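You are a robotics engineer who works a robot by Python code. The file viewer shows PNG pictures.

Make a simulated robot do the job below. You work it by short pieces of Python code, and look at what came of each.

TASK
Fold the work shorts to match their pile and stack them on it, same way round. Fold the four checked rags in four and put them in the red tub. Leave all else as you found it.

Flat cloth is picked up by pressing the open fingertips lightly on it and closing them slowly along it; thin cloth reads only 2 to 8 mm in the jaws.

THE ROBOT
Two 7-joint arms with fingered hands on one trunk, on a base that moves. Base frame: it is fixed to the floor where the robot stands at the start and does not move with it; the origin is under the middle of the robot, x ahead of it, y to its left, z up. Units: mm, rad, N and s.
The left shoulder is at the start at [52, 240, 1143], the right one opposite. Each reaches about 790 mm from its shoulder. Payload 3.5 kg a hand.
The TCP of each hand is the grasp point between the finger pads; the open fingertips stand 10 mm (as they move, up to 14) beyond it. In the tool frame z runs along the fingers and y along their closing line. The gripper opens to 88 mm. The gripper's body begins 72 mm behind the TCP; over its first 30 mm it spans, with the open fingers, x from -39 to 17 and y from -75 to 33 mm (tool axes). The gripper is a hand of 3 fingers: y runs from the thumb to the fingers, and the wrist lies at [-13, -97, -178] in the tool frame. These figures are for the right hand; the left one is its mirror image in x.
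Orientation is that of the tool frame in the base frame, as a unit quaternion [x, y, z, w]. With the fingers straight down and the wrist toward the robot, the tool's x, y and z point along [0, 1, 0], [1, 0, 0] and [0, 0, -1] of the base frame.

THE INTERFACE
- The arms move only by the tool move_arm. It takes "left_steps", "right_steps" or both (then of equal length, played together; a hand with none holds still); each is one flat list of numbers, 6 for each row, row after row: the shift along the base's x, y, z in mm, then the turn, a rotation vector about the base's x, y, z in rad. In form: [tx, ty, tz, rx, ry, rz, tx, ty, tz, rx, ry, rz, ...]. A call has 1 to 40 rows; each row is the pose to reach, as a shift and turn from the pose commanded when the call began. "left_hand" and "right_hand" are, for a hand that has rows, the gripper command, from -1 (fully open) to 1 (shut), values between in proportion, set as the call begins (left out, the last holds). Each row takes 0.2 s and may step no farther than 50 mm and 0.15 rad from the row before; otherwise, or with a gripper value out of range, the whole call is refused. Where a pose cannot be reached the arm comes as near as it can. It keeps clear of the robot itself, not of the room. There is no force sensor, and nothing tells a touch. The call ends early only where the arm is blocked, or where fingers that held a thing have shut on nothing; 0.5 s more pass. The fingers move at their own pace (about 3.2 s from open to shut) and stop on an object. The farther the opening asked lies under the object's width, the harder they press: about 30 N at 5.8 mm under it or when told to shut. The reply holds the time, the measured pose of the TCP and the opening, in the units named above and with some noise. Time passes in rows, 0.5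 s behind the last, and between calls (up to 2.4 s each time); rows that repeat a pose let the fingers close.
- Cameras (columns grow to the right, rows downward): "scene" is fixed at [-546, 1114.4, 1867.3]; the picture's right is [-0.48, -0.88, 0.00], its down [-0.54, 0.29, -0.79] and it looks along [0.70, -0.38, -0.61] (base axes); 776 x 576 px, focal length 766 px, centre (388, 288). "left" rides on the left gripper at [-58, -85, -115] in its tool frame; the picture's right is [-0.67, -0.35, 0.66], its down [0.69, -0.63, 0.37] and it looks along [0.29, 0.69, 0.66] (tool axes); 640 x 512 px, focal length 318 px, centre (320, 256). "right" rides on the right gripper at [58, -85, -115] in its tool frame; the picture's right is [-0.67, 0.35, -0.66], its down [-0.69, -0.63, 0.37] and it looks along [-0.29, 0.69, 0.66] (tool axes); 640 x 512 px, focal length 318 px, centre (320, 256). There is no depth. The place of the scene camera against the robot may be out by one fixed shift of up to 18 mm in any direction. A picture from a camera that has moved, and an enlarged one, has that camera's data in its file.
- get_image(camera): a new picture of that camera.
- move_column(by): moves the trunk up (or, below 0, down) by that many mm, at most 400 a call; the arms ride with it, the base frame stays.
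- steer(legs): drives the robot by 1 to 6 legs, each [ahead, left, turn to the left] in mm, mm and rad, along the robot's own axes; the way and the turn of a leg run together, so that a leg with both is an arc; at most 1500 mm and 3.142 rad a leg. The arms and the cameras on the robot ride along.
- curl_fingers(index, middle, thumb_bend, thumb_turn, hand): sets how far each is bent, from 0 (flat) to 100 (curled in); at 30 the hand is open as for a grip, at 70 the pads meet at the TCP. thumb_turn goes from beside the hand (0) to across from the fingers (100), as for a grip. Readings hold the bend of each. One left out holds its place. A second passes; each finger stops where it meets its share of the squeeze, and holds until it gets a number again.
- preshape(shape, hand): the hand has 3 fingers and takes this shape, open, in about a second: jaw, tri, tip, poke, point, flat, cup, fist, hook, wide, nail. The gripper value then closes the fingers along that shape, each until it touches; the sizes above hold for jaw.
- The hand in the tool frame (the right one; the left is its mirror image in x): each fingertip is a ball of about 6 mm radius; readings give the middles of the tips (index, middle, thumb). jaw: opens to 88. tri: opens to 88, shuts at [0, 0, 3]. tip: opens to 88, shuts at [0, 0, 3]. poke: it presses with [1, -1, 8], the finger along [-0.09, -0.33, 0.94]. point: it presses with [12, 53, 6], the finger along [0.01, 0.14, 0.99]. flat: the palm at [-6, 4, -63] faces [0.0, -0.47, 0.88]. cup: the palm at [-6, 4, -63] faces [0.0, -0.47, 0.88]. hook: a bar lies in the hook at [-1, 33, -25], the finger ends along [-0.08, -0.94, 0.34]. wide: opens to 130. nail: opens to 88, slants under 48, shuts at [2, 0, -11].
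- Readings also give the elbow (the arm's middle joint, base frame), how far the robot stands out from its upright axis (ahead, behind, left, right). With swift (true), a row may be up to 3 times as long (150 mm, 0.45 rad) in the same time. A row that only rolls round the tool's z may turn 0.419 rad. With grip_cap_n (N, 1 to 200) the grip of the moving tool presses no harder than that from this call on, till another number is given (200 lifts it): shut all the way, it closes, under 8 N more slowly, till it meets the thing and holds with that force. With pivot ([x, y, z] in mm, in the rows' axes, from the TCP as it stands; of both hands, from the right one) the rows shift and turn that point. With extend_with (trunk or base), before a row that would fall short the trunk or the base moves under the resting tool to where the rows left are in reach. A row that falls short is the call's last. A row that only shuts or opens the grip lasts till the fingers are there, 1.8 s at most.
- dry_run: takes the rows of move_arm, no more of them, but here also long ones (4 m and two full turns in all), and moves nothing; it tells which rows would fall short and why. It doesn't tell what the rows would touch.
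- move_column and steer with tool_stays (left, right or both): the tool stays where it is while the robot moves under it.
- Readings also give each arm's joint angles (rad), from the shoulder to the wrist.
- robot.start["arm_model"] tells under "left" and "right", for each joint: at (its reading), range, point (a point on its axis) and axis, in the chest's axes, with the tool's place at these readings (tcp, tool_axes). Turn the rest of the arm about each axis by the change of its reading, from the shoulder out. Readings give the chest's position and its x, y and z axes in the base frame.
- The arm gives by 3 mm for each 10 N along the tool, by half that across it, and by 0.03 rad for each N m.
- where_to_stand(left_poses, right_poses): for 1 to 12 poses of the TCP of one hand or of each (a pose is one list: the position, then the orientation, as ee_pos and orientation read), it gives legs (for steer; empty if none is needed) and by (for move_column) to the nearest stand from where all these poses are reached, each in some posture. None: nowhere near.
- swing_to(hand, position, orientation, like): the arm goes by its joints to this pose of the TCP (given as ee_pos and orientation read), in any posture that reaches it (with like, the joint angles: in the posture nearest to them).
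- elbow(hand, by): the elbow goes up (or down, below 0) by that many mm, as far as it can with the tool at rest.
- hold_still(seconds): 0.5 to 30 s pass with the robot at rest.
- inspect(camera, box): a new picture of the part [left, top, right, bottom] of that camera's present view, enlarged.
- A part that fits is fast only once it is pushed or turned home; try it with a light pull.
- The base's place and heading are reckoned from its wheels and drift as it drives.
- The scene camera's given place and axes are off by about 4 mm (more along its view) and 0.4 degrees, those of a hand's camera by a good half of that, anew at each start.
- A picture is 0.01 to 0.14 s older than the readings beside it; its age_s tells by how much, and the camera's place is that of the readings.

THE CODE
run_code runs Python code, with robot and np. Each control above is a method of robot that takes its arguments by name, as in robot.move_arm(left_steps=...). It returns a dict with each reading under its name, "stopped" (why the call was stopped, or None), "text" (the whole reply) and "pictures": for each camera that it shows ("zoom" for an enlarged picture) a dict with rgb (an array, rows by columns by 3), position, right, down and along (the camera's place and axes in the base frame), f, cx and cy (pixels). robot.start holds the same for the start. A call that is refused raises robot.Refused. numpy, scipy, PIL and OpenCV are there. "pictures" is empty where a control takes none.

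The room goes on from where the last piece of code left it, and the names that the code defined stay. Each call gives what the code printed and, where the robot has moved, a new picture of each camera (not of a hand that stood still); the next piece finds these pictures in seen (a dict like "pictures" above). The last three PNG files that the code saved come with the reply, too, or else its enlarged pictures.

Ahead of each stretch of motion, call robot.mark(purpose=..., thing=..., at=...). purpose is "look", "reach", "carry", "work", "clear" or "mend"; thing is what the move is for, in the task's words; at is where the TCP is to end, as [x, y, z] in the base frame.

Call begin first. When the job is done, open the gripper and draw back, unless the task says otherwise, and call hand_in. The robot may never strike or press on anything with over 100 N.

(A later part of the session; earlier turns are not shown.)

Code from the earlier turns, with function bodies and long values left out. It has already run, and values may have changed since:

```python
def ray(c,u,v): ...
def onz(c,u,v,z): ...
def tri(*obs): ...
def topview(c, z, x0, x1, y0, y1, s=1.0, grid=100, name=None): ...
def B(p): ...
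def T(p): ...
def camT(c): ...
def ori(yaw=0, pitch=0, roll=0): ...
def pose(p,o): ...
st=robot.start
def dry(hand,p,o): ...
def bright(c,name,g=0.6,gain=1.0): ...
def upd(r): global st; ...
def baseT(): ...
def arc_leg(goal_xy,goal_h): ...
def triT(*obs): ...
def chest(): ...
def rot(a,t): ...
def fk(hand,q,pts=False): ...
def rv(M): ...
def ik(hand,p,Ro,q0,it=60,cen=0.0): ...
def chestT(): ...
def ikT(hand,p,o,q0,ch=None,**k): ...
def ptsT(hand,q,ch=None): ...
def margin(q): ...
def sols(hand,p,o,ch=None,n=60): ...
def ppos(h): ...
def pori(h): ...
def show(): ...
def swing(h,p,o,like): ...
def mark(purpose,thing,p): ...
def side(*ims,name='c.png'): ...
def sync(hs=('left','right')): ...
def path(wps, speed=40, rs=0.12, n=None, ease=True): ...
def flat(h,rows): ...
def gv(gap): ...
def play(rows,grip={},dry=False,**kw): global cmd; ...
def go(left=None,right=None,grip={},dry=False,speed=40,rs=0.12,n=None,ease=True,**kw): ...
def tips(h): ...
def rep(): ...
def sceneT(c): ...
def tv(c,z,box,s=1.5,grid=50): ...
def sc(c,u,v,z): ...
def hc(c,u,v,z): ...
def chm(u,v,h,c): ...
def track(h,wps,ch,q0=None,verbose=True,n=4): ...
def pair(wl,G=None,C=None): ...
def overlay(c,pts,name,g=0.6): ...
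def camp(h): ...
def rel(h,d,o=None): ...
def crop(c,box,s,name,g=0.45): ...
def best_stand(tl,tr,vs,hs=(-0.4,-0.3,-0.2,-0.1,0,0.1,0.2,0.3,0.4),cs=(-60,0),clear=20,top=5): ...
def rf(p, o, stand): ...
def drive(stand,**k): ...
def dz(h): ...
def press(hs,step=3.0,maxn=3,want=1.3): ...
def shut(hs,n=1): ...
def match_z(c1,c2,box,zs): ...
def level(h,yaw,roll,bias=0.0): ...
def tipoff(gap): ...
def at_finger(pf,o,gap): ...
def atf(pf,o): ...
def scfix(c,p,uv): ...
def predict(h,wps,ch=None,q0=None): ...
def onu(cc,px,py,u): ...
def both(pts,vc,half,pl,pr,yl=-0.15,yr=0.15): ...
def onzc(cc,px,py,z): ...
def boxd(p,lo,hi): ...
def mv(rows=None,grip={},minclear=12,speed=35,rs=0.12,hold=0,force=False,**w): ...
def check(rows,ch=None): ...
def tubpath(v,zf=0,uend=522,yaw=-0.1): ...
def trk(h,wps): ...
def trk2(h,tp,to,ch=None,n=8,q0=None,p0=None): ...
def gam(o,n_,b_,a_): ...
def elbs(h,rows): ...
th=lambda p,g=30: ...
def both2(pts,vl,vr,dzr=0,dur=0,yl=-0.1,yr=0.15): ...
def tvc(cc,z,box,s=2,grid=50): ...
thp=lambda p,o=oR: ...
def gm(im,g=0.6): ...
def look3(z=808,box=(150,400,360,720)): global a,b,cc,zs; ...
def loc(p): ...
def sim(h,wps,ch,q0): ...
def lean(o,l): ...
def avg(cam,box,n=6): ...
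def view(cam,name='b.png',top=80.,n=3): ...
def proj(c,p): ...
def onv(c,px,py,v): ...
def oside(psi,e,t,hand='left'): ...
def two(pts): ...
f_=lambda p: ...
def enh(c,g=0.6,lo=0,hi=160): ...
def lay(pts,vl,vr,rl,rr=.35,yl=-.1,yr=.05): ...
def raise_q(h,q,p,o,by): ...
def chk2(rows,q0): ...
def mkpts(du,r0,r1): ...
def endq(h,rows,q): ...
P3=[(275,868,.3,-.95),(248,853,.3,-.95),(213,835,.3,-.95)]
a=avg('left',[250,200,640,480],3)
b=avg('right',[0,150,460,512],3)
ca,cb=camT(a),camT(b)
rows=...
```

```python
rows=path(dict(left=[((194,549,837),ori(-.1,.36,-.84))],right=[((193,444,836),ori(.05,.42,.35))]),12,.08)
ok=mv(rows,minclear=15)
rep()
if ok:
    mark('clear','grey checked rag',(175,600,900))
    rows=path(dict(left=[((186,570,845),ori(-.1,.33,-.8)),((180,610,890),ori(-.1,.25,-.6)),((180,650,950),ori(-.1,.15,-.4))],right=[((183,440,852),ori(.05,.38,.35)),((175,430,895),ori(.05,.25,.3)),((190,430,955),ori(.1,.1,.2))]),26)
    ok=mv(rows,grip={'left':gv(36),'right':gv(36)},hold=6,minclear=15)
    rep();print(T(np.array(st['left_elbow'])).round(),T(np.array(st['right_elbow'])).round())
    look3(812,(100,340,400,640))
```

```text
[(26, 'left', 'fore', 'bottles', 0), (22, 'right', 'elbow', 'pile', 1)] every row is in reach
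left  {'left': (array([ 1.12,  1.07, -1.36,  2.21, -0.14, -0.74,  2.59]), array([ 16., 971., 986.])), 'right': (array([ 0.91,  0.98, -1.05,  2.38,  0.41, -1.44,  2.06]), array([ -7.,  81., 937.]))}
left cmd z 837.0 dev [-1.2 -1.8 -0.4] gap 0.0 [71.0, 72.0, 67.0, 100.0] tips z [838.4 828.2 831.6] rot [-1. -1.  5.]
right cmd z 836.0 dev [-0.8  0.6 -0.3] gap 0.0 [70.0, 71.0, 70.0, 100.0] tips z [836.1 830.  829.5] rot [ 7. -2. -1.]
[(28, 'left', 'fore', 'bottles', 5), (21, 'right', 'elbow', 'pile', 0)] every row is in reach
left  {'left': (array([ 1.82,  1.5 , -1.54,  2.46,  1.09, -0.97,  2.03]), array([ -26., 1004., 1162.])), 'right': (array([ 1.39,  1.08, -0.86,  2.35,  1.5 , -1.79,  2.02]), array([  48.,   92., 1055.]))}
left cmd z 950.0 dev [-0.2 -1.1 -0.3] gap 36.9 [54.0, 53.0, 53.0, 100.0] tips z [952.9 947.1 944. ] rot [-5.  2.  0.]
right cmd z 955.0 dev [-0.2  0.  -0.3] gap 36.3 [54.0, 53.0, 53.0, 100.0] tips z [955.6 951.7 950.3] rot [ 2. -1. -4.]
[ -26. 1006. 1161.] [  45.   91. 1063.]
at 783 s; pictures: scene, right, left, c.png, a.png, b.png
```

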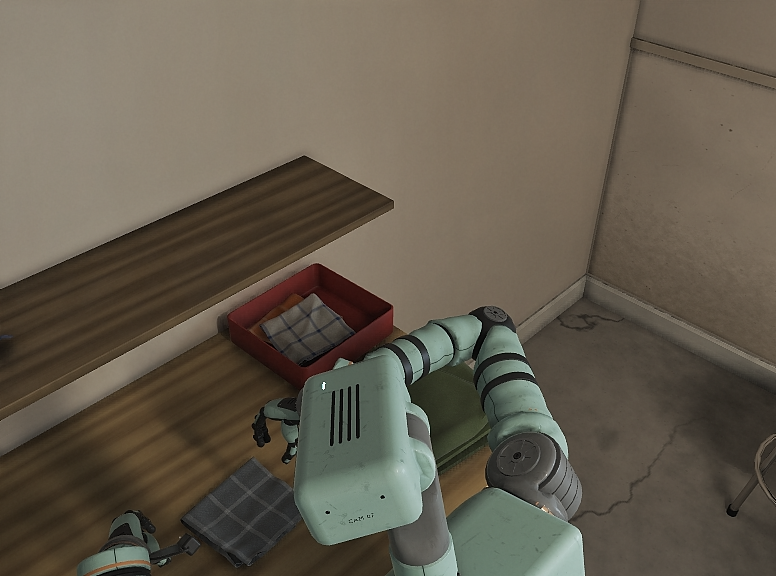

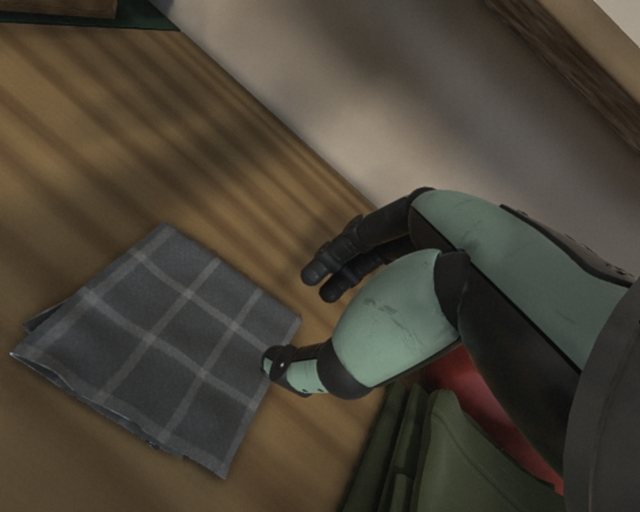

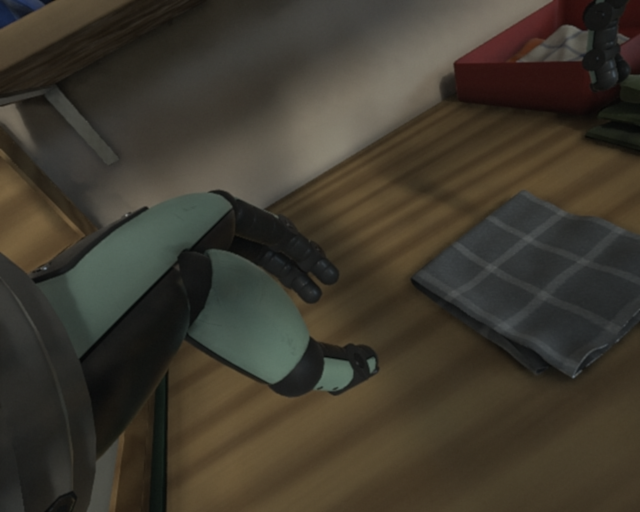

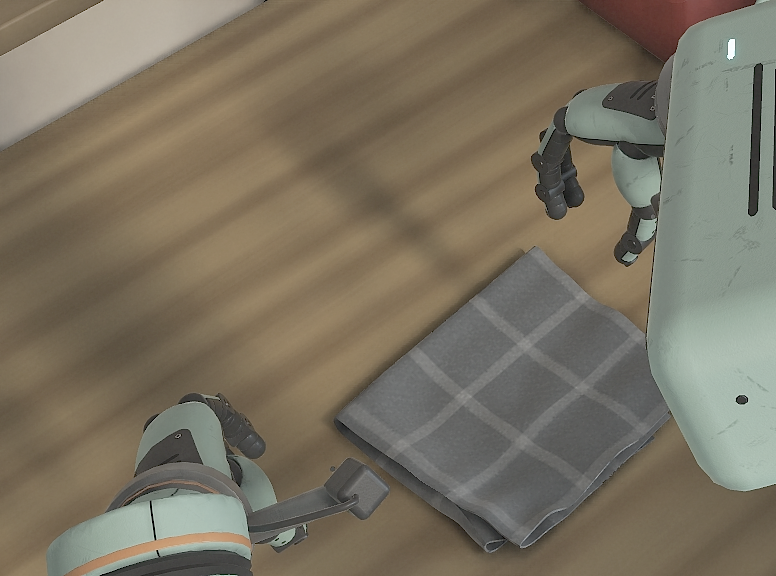

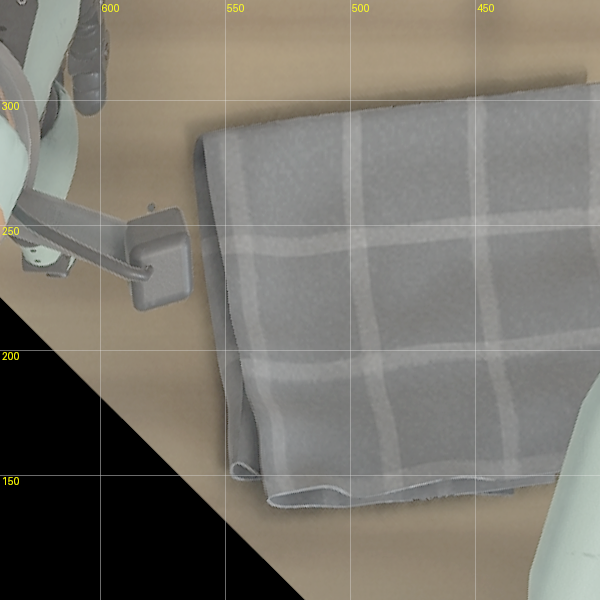

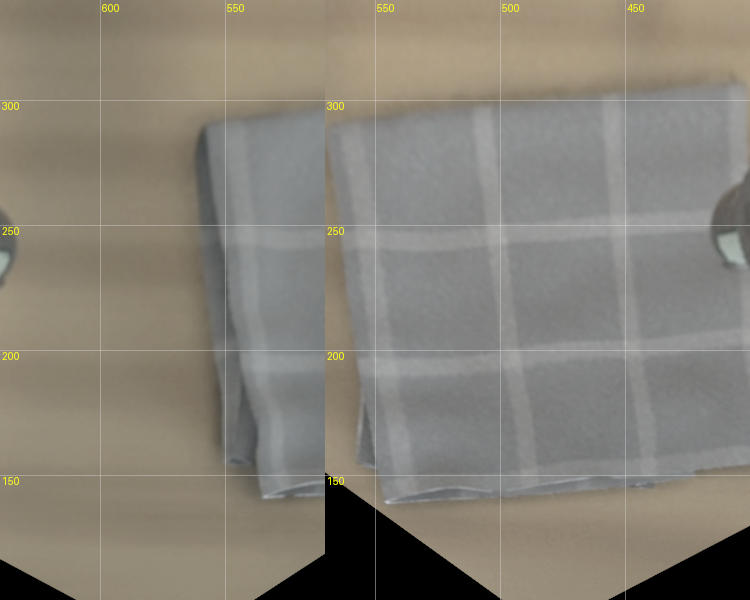

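```python
ca,cb=camT(a),camT(b)
print('closed',tri((ca,412,277),(cb,165,222)),'other end',tri((ca,524,190),(cb,302,317)))
print('stripe ends',tri((ca,456,243),(cb,218,259)),tri((ca,492,214),(cb,261,289)))
print('stripe cross',tri((ca,492,268),(cb,188,293)))
oo=ori(.11,-.12,0)
q=sim('right',[((270,475,880),ori(.11,-.05)),((284,488,815),oo),((280,488,900),ori(.11,0)),((255,470,1000),ori(.1,.15)),((255,300,1025),ori(0,.3)),((290,135,1020),ori(-.1,.4))],None,st['right_joint angles'])
for c in (-70,-120,-150):
    print(c);sim('right',[((290,135,1020),ori(-.1,.4)),((370,120,975),ori(-.1,.5)),((440,116,925),ori(-.1,.5)),((500,115,885),ori(-.1,.45)),((540,115,865),ori(-.1,.4)),((548,115,845),ori(-.1,.35))],chm(-286.6,525.5,0,c),q)
```

```text
closed (array([278.2, 561.8, 826.2]), [0.4, 0.4]) other end (array([294.1, 406.5, 826.7]), [1.7, 1.7])
stripe ends (array([283.2, 504.2, 827.2]), [0.8, 0.8]) (array([286.6, 455.3, 829.8]), [0.7, 0.7])
stripe cross (array([242.5, 500.6, 817.5]), [0.5, 0.5])
[270. 475. 880.] err 0.0 0.0 q4 1.85 marg 0.67 elb [  98.  181. 1028.] (105, 'elbow', 'pile')
[284. 488. 815.] err 0.1 0.0 q4 1.67 marg 0.84 elb [ 98. 203. 992.] (49, 'knuckle', 'table')
[280. 488. 900.] err 0.0 0.0 q4 1.82 marg 0.69 elb [ 104.  193. 1034.] (111, 'elbow', 'pile')
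[ 255.  470. 1000.] err 0.0 0.0 q4 2.02 marg 0.49 elb [  97.  169. 1092.] (87, 'knuckle', 'shelf')
[ 255.  300. 1025.] err 0.1 0.0 q4 2.25 marg 0.27 elb [ -13.   37. 1096.] (89, 'knuckle', 'shelf')
[ 290.  135. 1020.] err 0.0 0.0 q4 2.03 marg 0.49 elb [-119.   -2. 1131.] (61, 'knuckle', 'shelf')
-70
[ 290.  135. 1020.] err 0.0 0.0 q4 2.02 marg 0.49 elb [-119.   -2. 1130.] (61, 'knuckle', 'shelf')
[370. 120. 975.] err 0.0 0.0 q4 1.76 marg 0.76 elb [ -62.   10. 1053.] (31, 'back', 'shelf')
[440. 116. 925.] err 0.0 0.0 q4 1.41 marg 1.11 elb [  -8.   48. 1010.] (64, 'back', 'shelf')
[500. 115. 885.] err 0.0 0.0 q4 0.95 marg 0.91 elb [  48.  104. 1003.] (50, 'wrist', 'shelf')
[540. 115. 865.] err 2.9 0.004 q4 0.19 marg 0.16 elb [ 106.  202. 1032.] (54, 'wrist', 'shelf')
[548. 115. 845.] err 47.1 0.048 q4 0.42 marg 0.38 elb [  92.  173. 1015.] (36, 'wrist', 'tub')
-120
[ 290.  135. 1020.] err 0.0 0.0 q4 2.04 marg 0.48 elb [-123.    8. 1117.] (61, 'knuckle', 'shelf')
[370. 120. 975.] err 0.0 0.0 q4 1.83 marg 0.68 elb [ -53.    4. 1017.] (31, 'back', 'shelf')
[440. 116. 925.] err 0.0 0.0 q4 1.54 marg 0.97 elb [  4.  35. 965.] (45, 'elbow', 'pile')
[500. 115. 885.] err 0.0 0.0 q4 1.17 marg 1.14 elb [ 55.  80. 950.] (27, 'elbow', 'pile')
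[540. 115. 865.] err 0.0 0.0 q4 0.8 marg 0.76 elb [ 96. 128. 960.] (37, 'elbow', 'pile')
[548. 115. 845.] err 0.0 0.0 q4 0.6 marg 0.57 elb [111. 152. 965.] (42, 'elbow', 'pile')
-150
[ 290.  135. 1020.] err 0.0 0.0 q4 2.01 marg 0.42 elb [-131.   25. 1116.] (61, 'knuckle', 'shelf')
[370. 120. 975.] err 0.0 0.0 q4 1.85 marg 0.66 elb [-46.   2. 998.] (31, 'back', 'shelf')
[440. 116. 925.] err 0.0 0.0 q4 1.6 marg 0.91 elb [ 13.  29. 941.] (20, 'elbow', 'pile')
[500. 115. 885.] err 0.0 0.0 q4 1.27 marg 1.24 elb [ 64.  70. 922.] (-1, 'elbow', 'pile')
[540. 115. 865.] err 0.0 0.0 q4 0.95 marg 0.92 elb [101. 110. 927.] (4, 'elbow', 'pile')
[548. 115. 845.] err 0.0 0.0 q4 0.82 marg 0.78 elb [113. 127. 929.] (6, 'elbow', 'pile')
at 783 s; pictures: none, as the robot has not moved
```

```python
oo=ori(.10,-.15,0)
Gq=np.array([280,488,815.])
mark('reach','grey checked rag',Gq)
ok=mv(right=[((262,478,885),ori(.1,-.08,.03)),((281,488,845),oo),(Gq,oo)],grip={'right':gv(35)},speed=30)
rep();print(tips('right').round(1))
if ok:
    b=avg('right',[120,180,440,460],3);enh(b,.8,10,120).save('a.png')
    shut(['right']);rep();print(np.array(st['right_fingertips']))
    b=avg('right',[120,180,440,460],3);enh(b,.8,10,120).save('b.png')
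    a=avg('left',[330,100,640,400],3);enh(a,.8,10,120).save('c.png')
```

```text
left cmd z 950.0 dev [-0.4 -0.4 -0.2] gap 36.9 [54.0, 53.0, 53.0, 100.0] tips z [953.  947.2 944.1] rot [-6.  3. -1.]
right cmd z 815.0 dev [-0.2  0.4 -0.5] gap 36.0 [54.0, 54.0, 53.0, 100.0] tips z [808.4 808.5 816.3] rot [-3. -3. -3.]
[[302.5 495.6 808.4]
 [302.8 481.2 808.5]
 [255.4 485.4 816.3]]
left cmd z 950.0 dev [-0.8 -0.3 -0.2] gap 36.9 [54.0, 53.0, 53.0, 100.0] tips z [953.  947.2 944.1] rot [-6.  3. -1.]
right cmd z 815.0 dev [-0.5  0.8  1.3] gap 0.0 [70.0, 72.0, 70.0, 100.0] tips z [812.4 814.  814.3] rot [-1. -1. -3.]
[[ 4.8  2.4  3.6]
 [-9.4 -2.9  2.8]
 [ 0.  -7.6  3.2]]
at 787 s; pictures: scene, right, a.png, b.png, c.png
```

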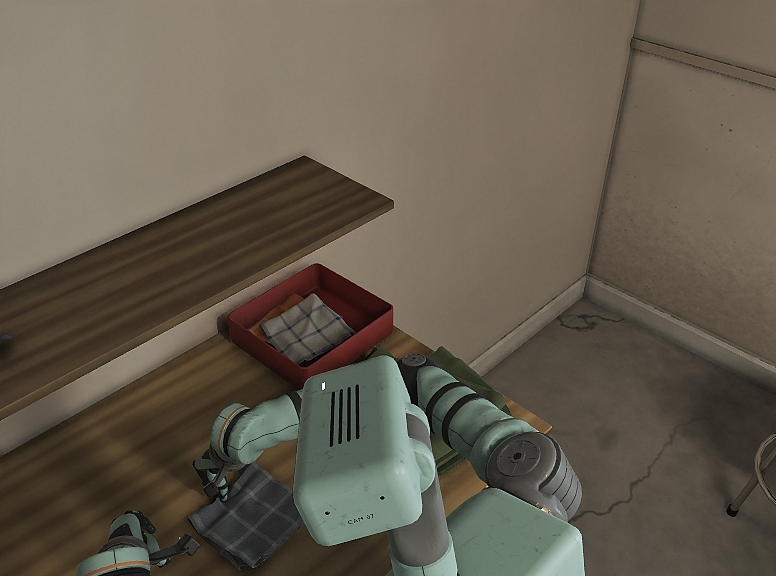

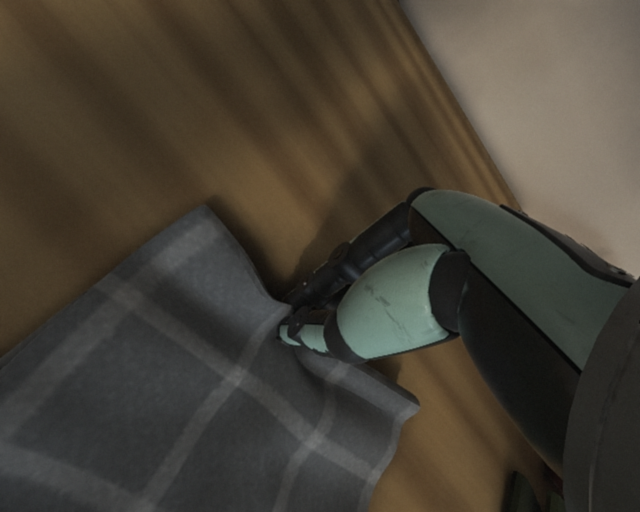

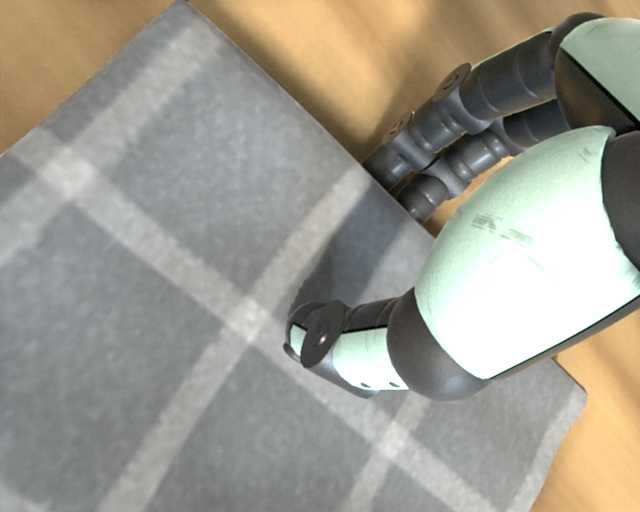

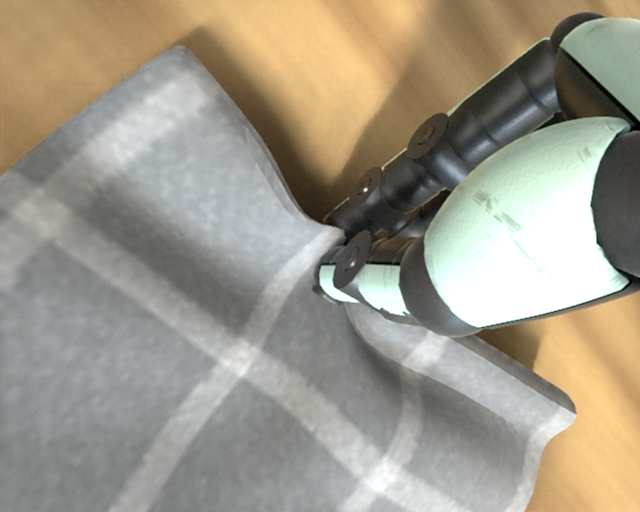

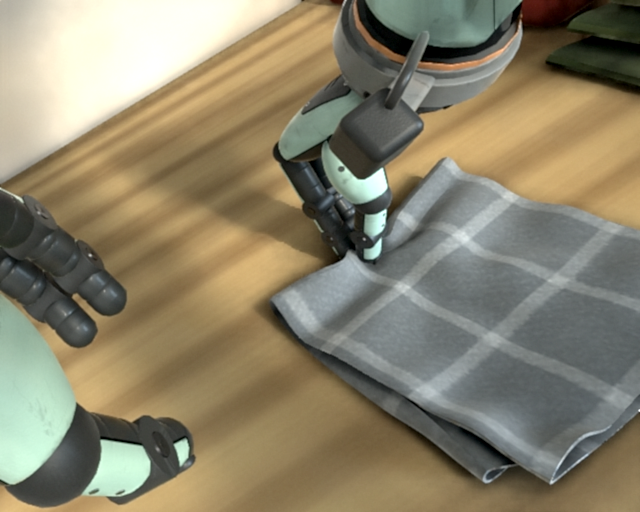

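```python
mark('carry','grey checked rag',(545,115,845))
ok=mv(right=[((276,488,835),ori(.1,-.12)),((262,487,875),ori(.1,-.05))],speed=22)
rep();print(np.array(st['right_fingertips']))
b=avg('right',[60,160,460,512],3);enh(b,.8,10,120).save('b.png')
a=avg('left',[360,80,640,400],3);enh(a,.8,10,120).save('c.png')
zs=avg('scene',[160,420,320,576],3);enh(zs,.8,10,120).save('a.png')
```

```text
left cmd z 950.0 dev [-0.3 -0.4 -0.4] gap 36.9 [54.0, 53.0, 53.0, 100.0] tips z [952.8 947.  943.9] rot [-6.  3. -1.]
right cmd z 875.0 dev [ 0.1  0.6 -0.2] gap 0.0 [70.0, 73.0, 70.0, 100.0] tips z [870.9 873.  872. ] rot [ 1. -4. -5.]
[[ 6.3  2.7  3.8]
 [-8.8 -3.1  1.9]
 [ 0.  -7.6  3.2]]
at 789 s; pictures: scene, right, b.png, c.png, a.png
```

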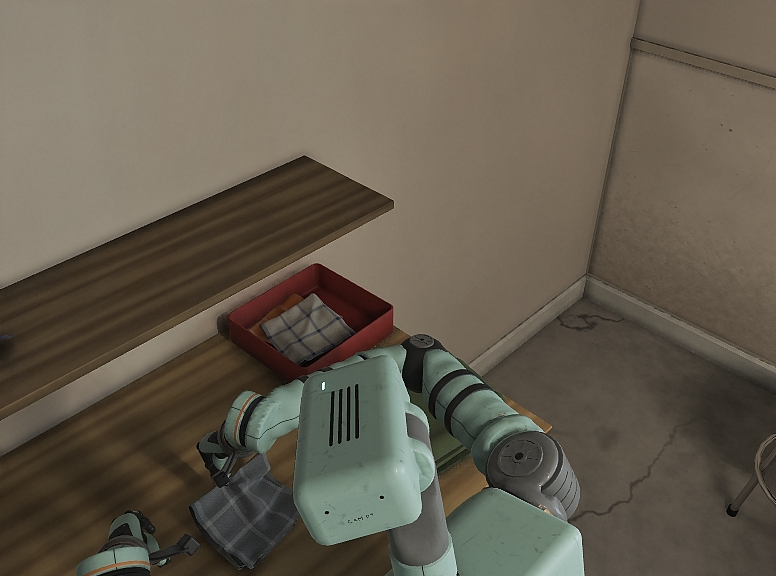

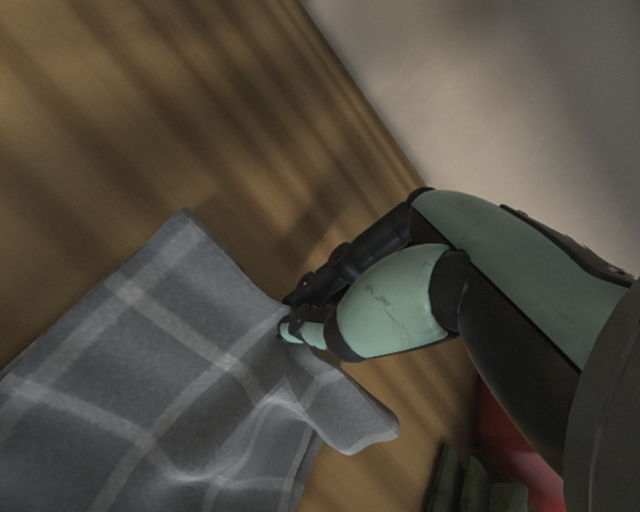

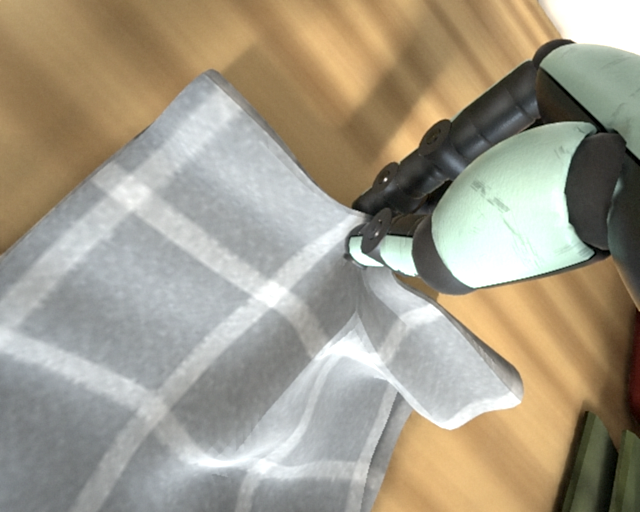

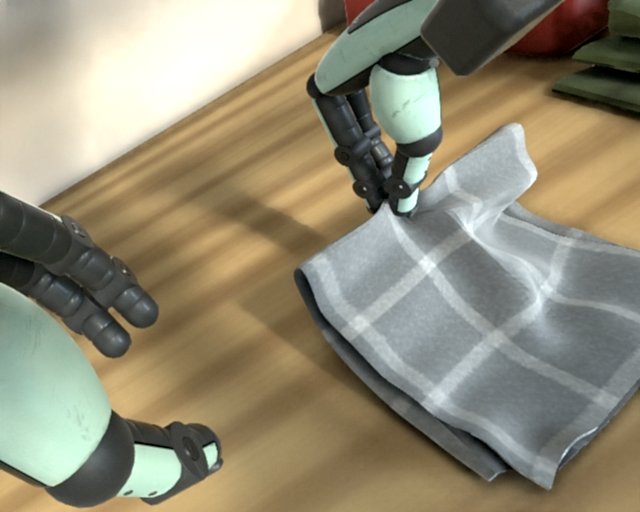

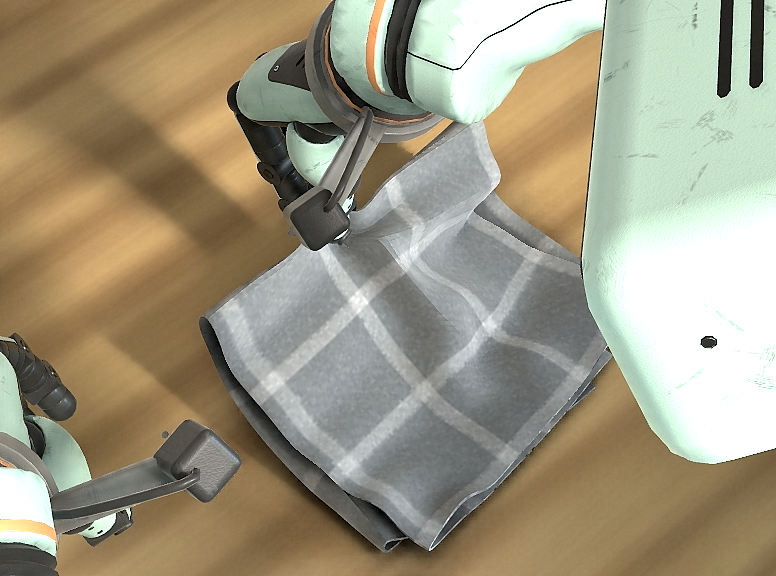

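```python
print(T([0,0,0]).round(), {k:st[k] for k in st if 'out' in k or 'base' in k})
mark('mend','grey checked rag',(296,488,822))
ok=mv(right=[((280,488,850),ori(.1,-.05)),((296,489,823),ori(.1,0))],speed=20)
rep()
if ok:
    ok=mv(left=[((180,650,950),ori(-.1,.15,-.4)),((215,610,915),ori(-.1,.05,-.35)),((255,570,885),ori(-.1,0,-.3))],right=[((297,488,850),ori(.1,0,.05)),((288,465,880),ori(.2,0,.2)),((280,448,885),ori(.3,0,.3))],grip={'right':gv(36)},hold=5,speed=26)
    rep();print(T(np.array(st['left_elbow'])).round(),T(np.array(st['right_elbow'])).round())
    look3(815,(100,360,380,620))
```

```text
[-264. -329.    0.] {'stands out': [590.0, 250.0, 550.0, 400.0], "left joints allow a turn about the tool's z of": [0.524, -0.873], "right joints allow a turn about the tool's z of": [1.396, -2.618], 'left hand out of reach, approached as far as the arm can': 'row 1'}
left cmd z 950.0 dev [-0.7 -0.4 -0.1] gap 36.9 [54.0, 53.0, 53.0, 100.0] tips z [953.1 947.3 944.2] rot [-6.  3. -1.]
right cmd z 823.0 dev [-0.1  0.5 -0.2] gap 0.0 [70.0, 73.0, 70.0, 100.0] tips z [818.  820.9 819.6] rot [ 1. -2. -3.]
left cmd z 885.0 dev [ 0.2 -0.5 -0.4] gap 36.9 [54.0, 53.0, 53.0, 100.0] tips z [883.7 879.2 882.5] rot [-10.  -1.  -5.]
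right cmd z 885.0 dev [ 0.1 -1.  -0.4] gap 37.2 [54.0, 53.0, 52.0, 100.0] tips z [883.3 878.8 882.5] rot [ 4. -5. -2.]
[  78.  909. 1132.] [  54.  114. 1004.]
at 794 s; pictures: scene, right, left, c.png, a.png, b.png
```

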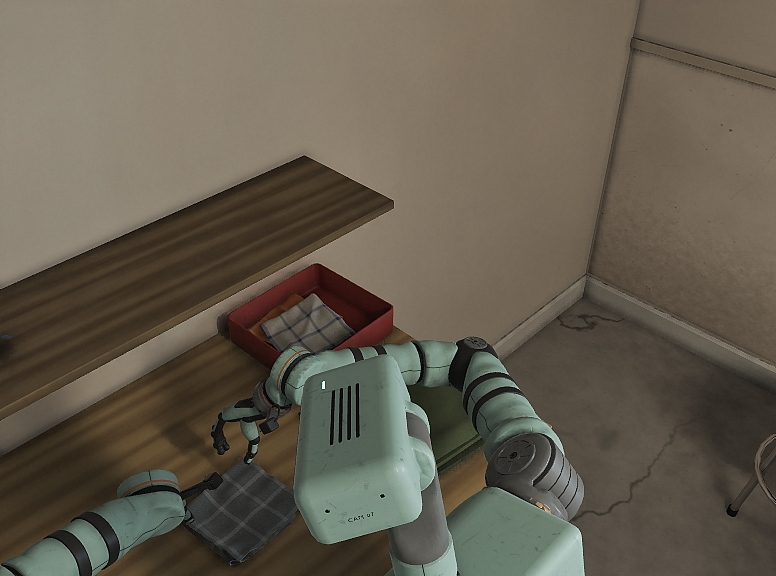

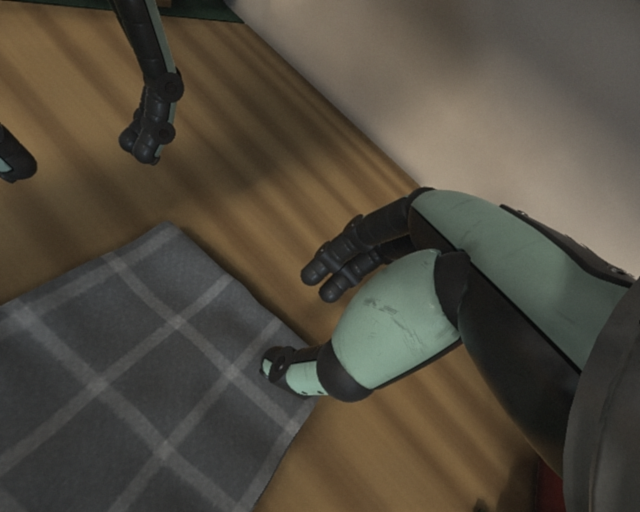

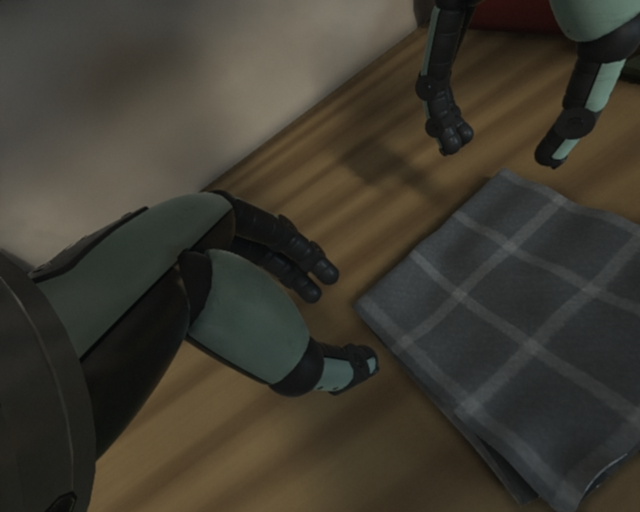

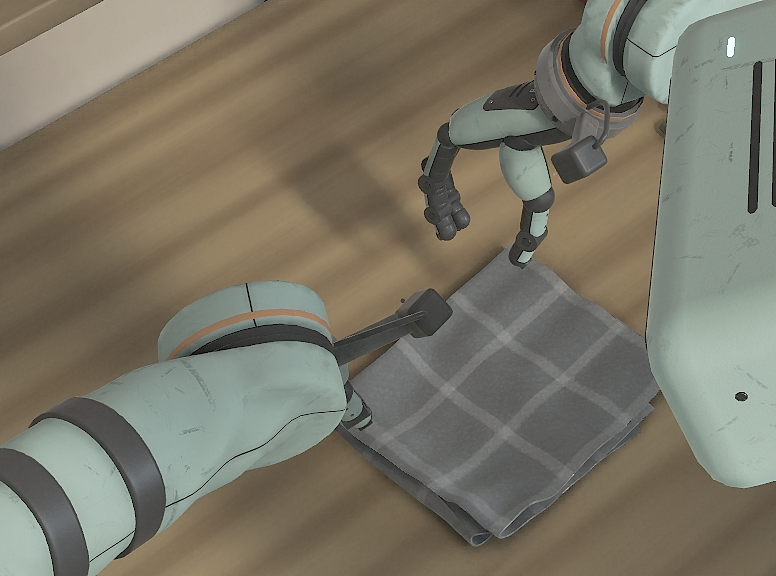

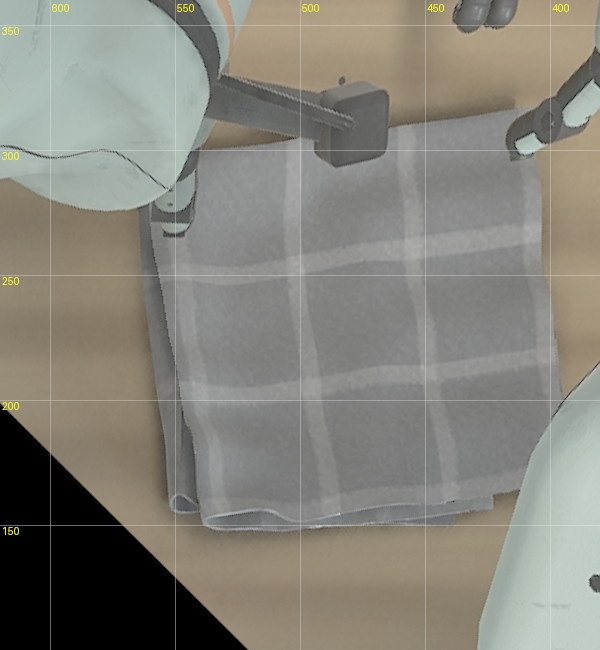

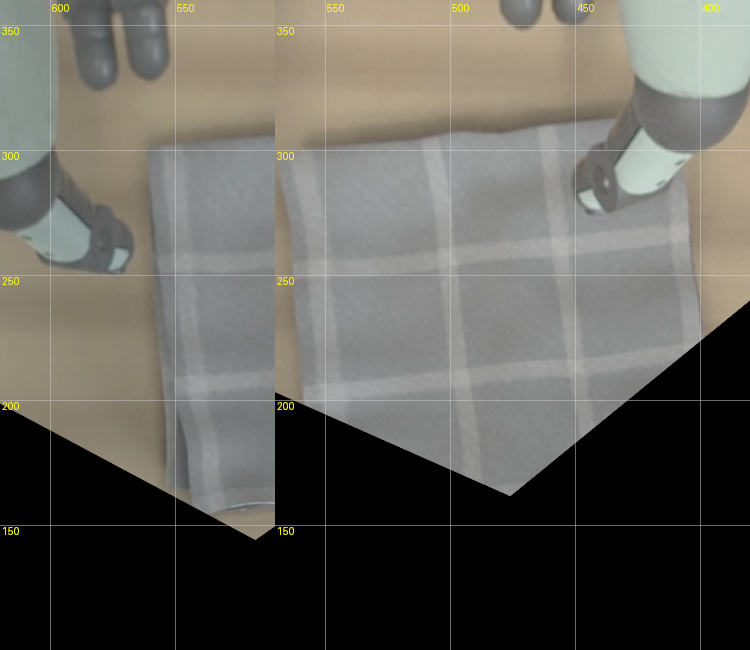

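```python
ca,cb=camT(a),camT(b)
print('closed',tri((ca,354,304),(cb,168,221)),'stripe ends',tri((ca,412,250),(cb,230,273)),tri((ca,455,210),(cb,280,318)))
oL=ori(-.08,.06,-.28);oR=ori(.28,.06,.28)
GL=np.array([284,546,812.5]);GR=np.array([292,451,812.5])
mark('reach','grey checked rag',GR)
ok=mv(left=[(GL+[0,2,32],oL),(GL,oL)],right=[(GR+[0,-1,32],oR),(GR,oR)],speed=22)
rep();print(tips('left').round(1),tips('right').round(1))
if ok:
    b=avg('right',[100,130,440,460],3);a=avg('left',[220,130,560,460],3);side(enh(a,.8,10,120),enh(b,.8,10,120),name='a.png')
```

```text
closed (array([290.1, 558.3, 830. ]), [0.3, 0.3]) stripe ends (array([296.6, 504. , 830.9]), [0.2, 0.2]) (array([303.6, 460.5, 827.6]), [0.2, 0.2])
left cmd z 812.5 dev [-1.2 -0.7  0.7] gap 36.9 [54.0, 53.0, 52.0, 100.0] tips z [813.6 809.4 809.4] rot [-3.  0. -2.]
right cmd z 812.5 dev [-0.9 -0.8  1.6] gap 37.2 [54.0, 53.0, 52.0, 100.0] tips z [814.  809.7 811. ] rot [1. 1. 2.]
[[306.7 538.1 813.6]
 [307.1 551.2 809.4]
 [259.2 546.6 809.4]] [[313.1 461.3 814. ]
 [316.9 449.4 809.7]
 [268.1 444.6 811. ]]
at 796 s; pictures: scene, right, left, a.png
```

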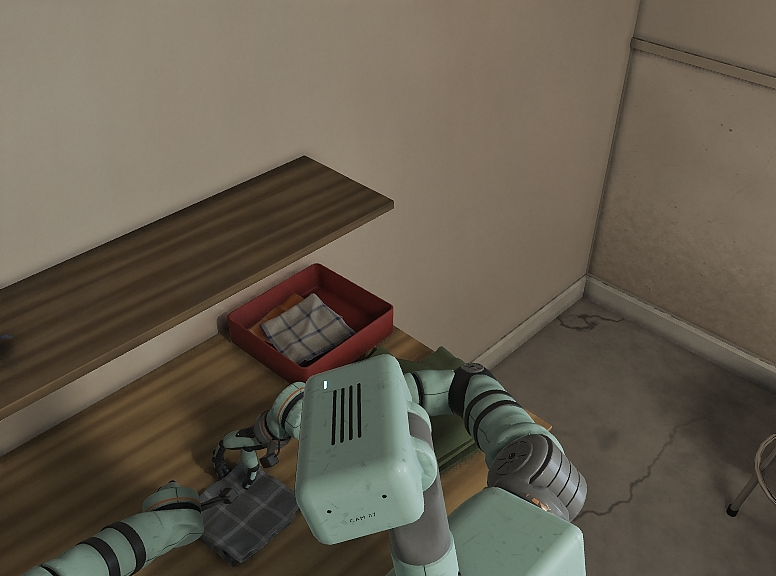

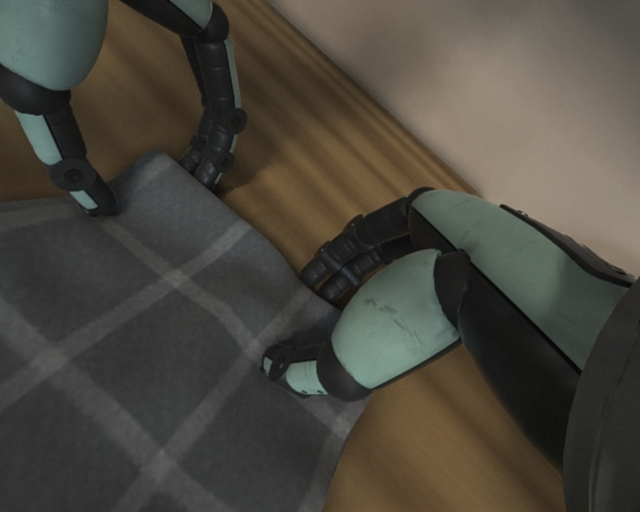

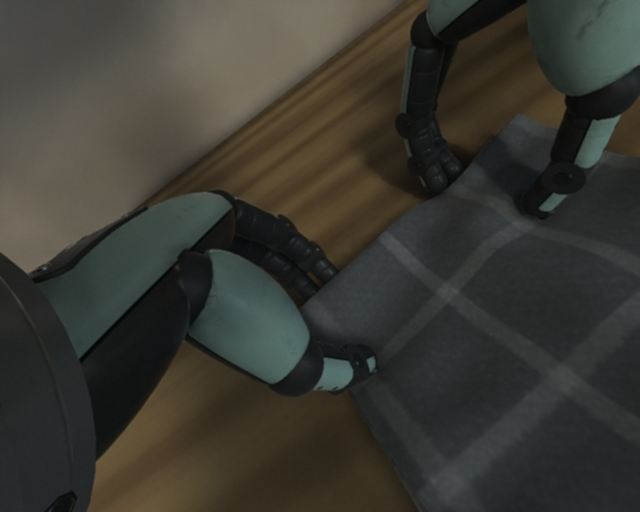

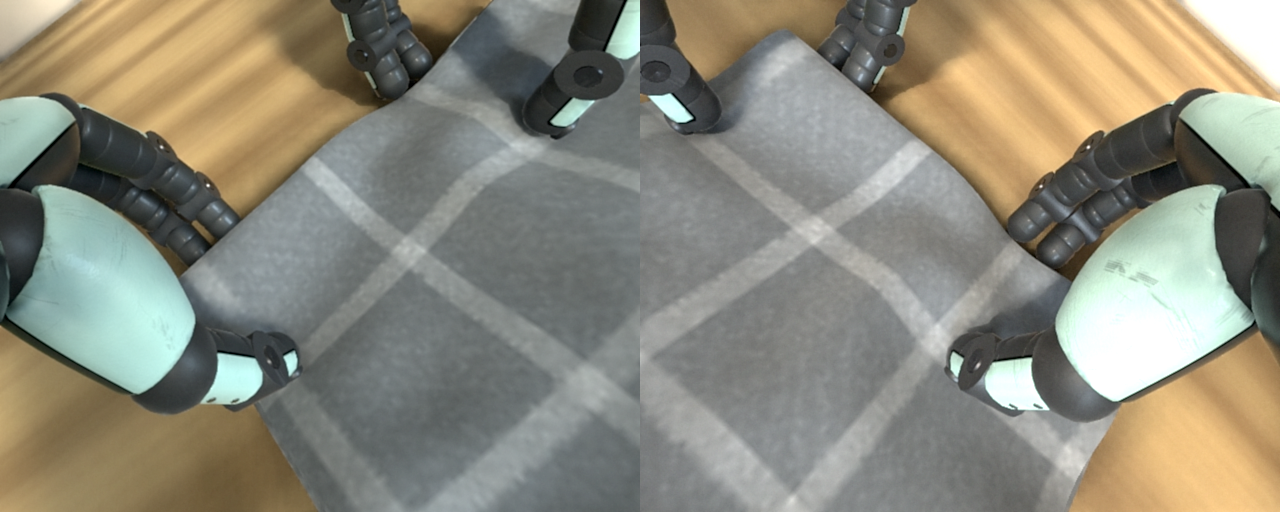

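```python
shut(['left','right']);rep();print(np.array(st['left_fingertips']),np.array(st['right_fingertips']))
b=avg('right',[100,130,440,460],3);a=avg('left',[220,130,560,460],3);side(enh(a,.8,10,120),enh(b,.8,10,120),name='a.png')
```

```text
left cmd z 812.5 dev [-0.6 -1.4  1.2] gap 0.0 [70.0, 71.0, 68.0, 100.0] tips z [812.4 810.5 811.3] rot [-3. -2. -1.]
right cmd z 812.5 dev [-0.4 -0.   2.3] gap 0.0 [71.0, 72.0, 62.0, 100.0] tips z [813.1 808.9 812.6] rot [3. 0. 2.]
[[-5.3  2.8  3.1]
 [ 7.8  4.1  1.3]
 [-1.4 -9.4  2.3]] [[  4.5  -1.    3. ]
 [ -9.9  -0.9   3.2]
 [  1.8 -13.8   1.9]]
at 798 s; pictures: scene, right, left, a.png
```

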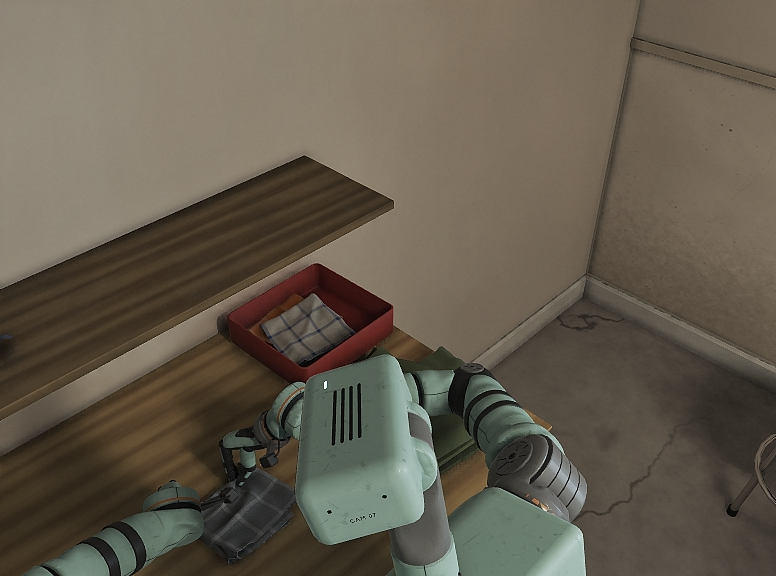

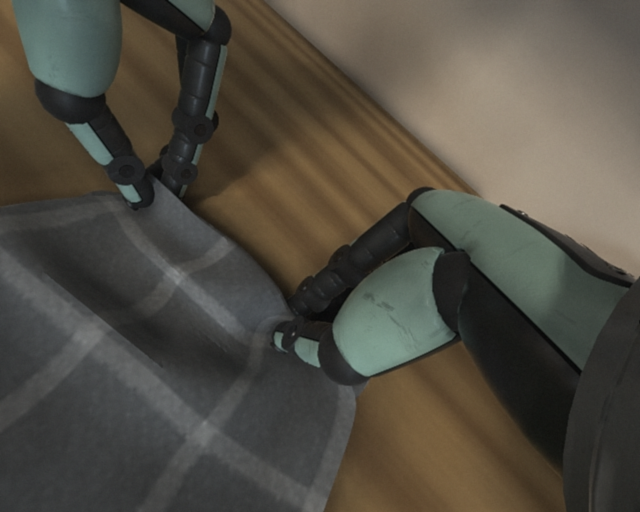

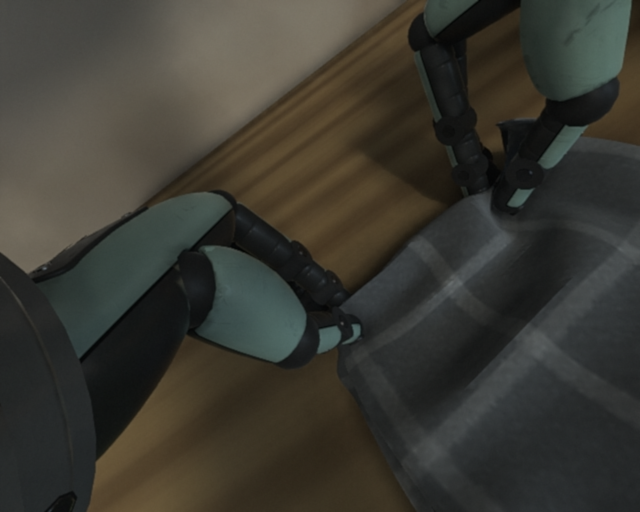

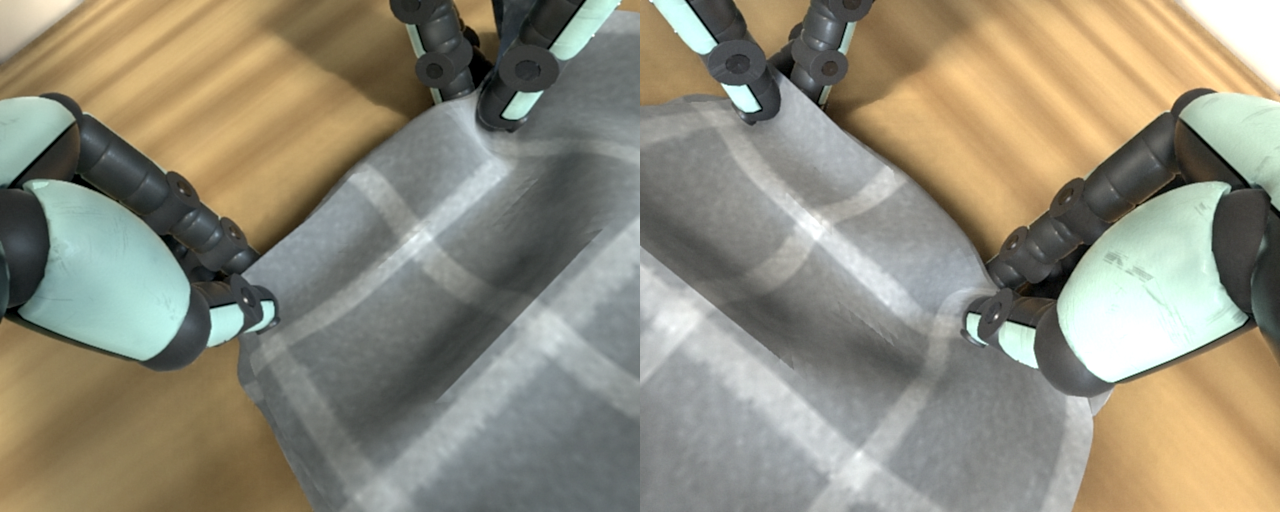

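```python
mark('carry','grey checked rag',(545,60,845))
ok=mv(left=[((283,546,835),oL),((272,545,880),ori(-.1,.08,-.28))],right=[((290,451,835),oR),((276,449,880),ori(.24,.08,.28))],speed=20)
rep();print(np.array(st['left_fingertips']),np.array(st['right_fingertips']))
b=avg('right',[0,100,440,512],3);a=avg('left',[200,100,640,512],3);side(enh(a,.8,10,120),enh(b,.8,10,120),name='a.png')
zs=avg('scene',[160,420,320,576],3);enh(zs,.8,10,120).save('b.png')
```

```text
left cmd z 880.0 dev [-0.2 -0.4 -0.7] gap 0.0 [70.0, 71.0, 68.0, 100.0] tips z [878.  874.3 876.8] rot [-0.  6.  2.]
right cmd z 880.0 dev [ 0.1 -0.7 -0.6] gap 0.0 [71.0, 72.0, 63.0, 100.0] tips z [878.3 873.8 877. ] rot [ 6. -1.  1.]
[[-5.3  2.8  3.1]
 [ 8.8  3.2  2.9]
 [-1.4 -9.4  2.3]] [[  5.1   0.4   2.7]
 [ -8.7  -2.5   3.1]
 [  1.8 -13.8   1.9]]
at 800 s; pictures: scene, right, left, a.png, b.png
```

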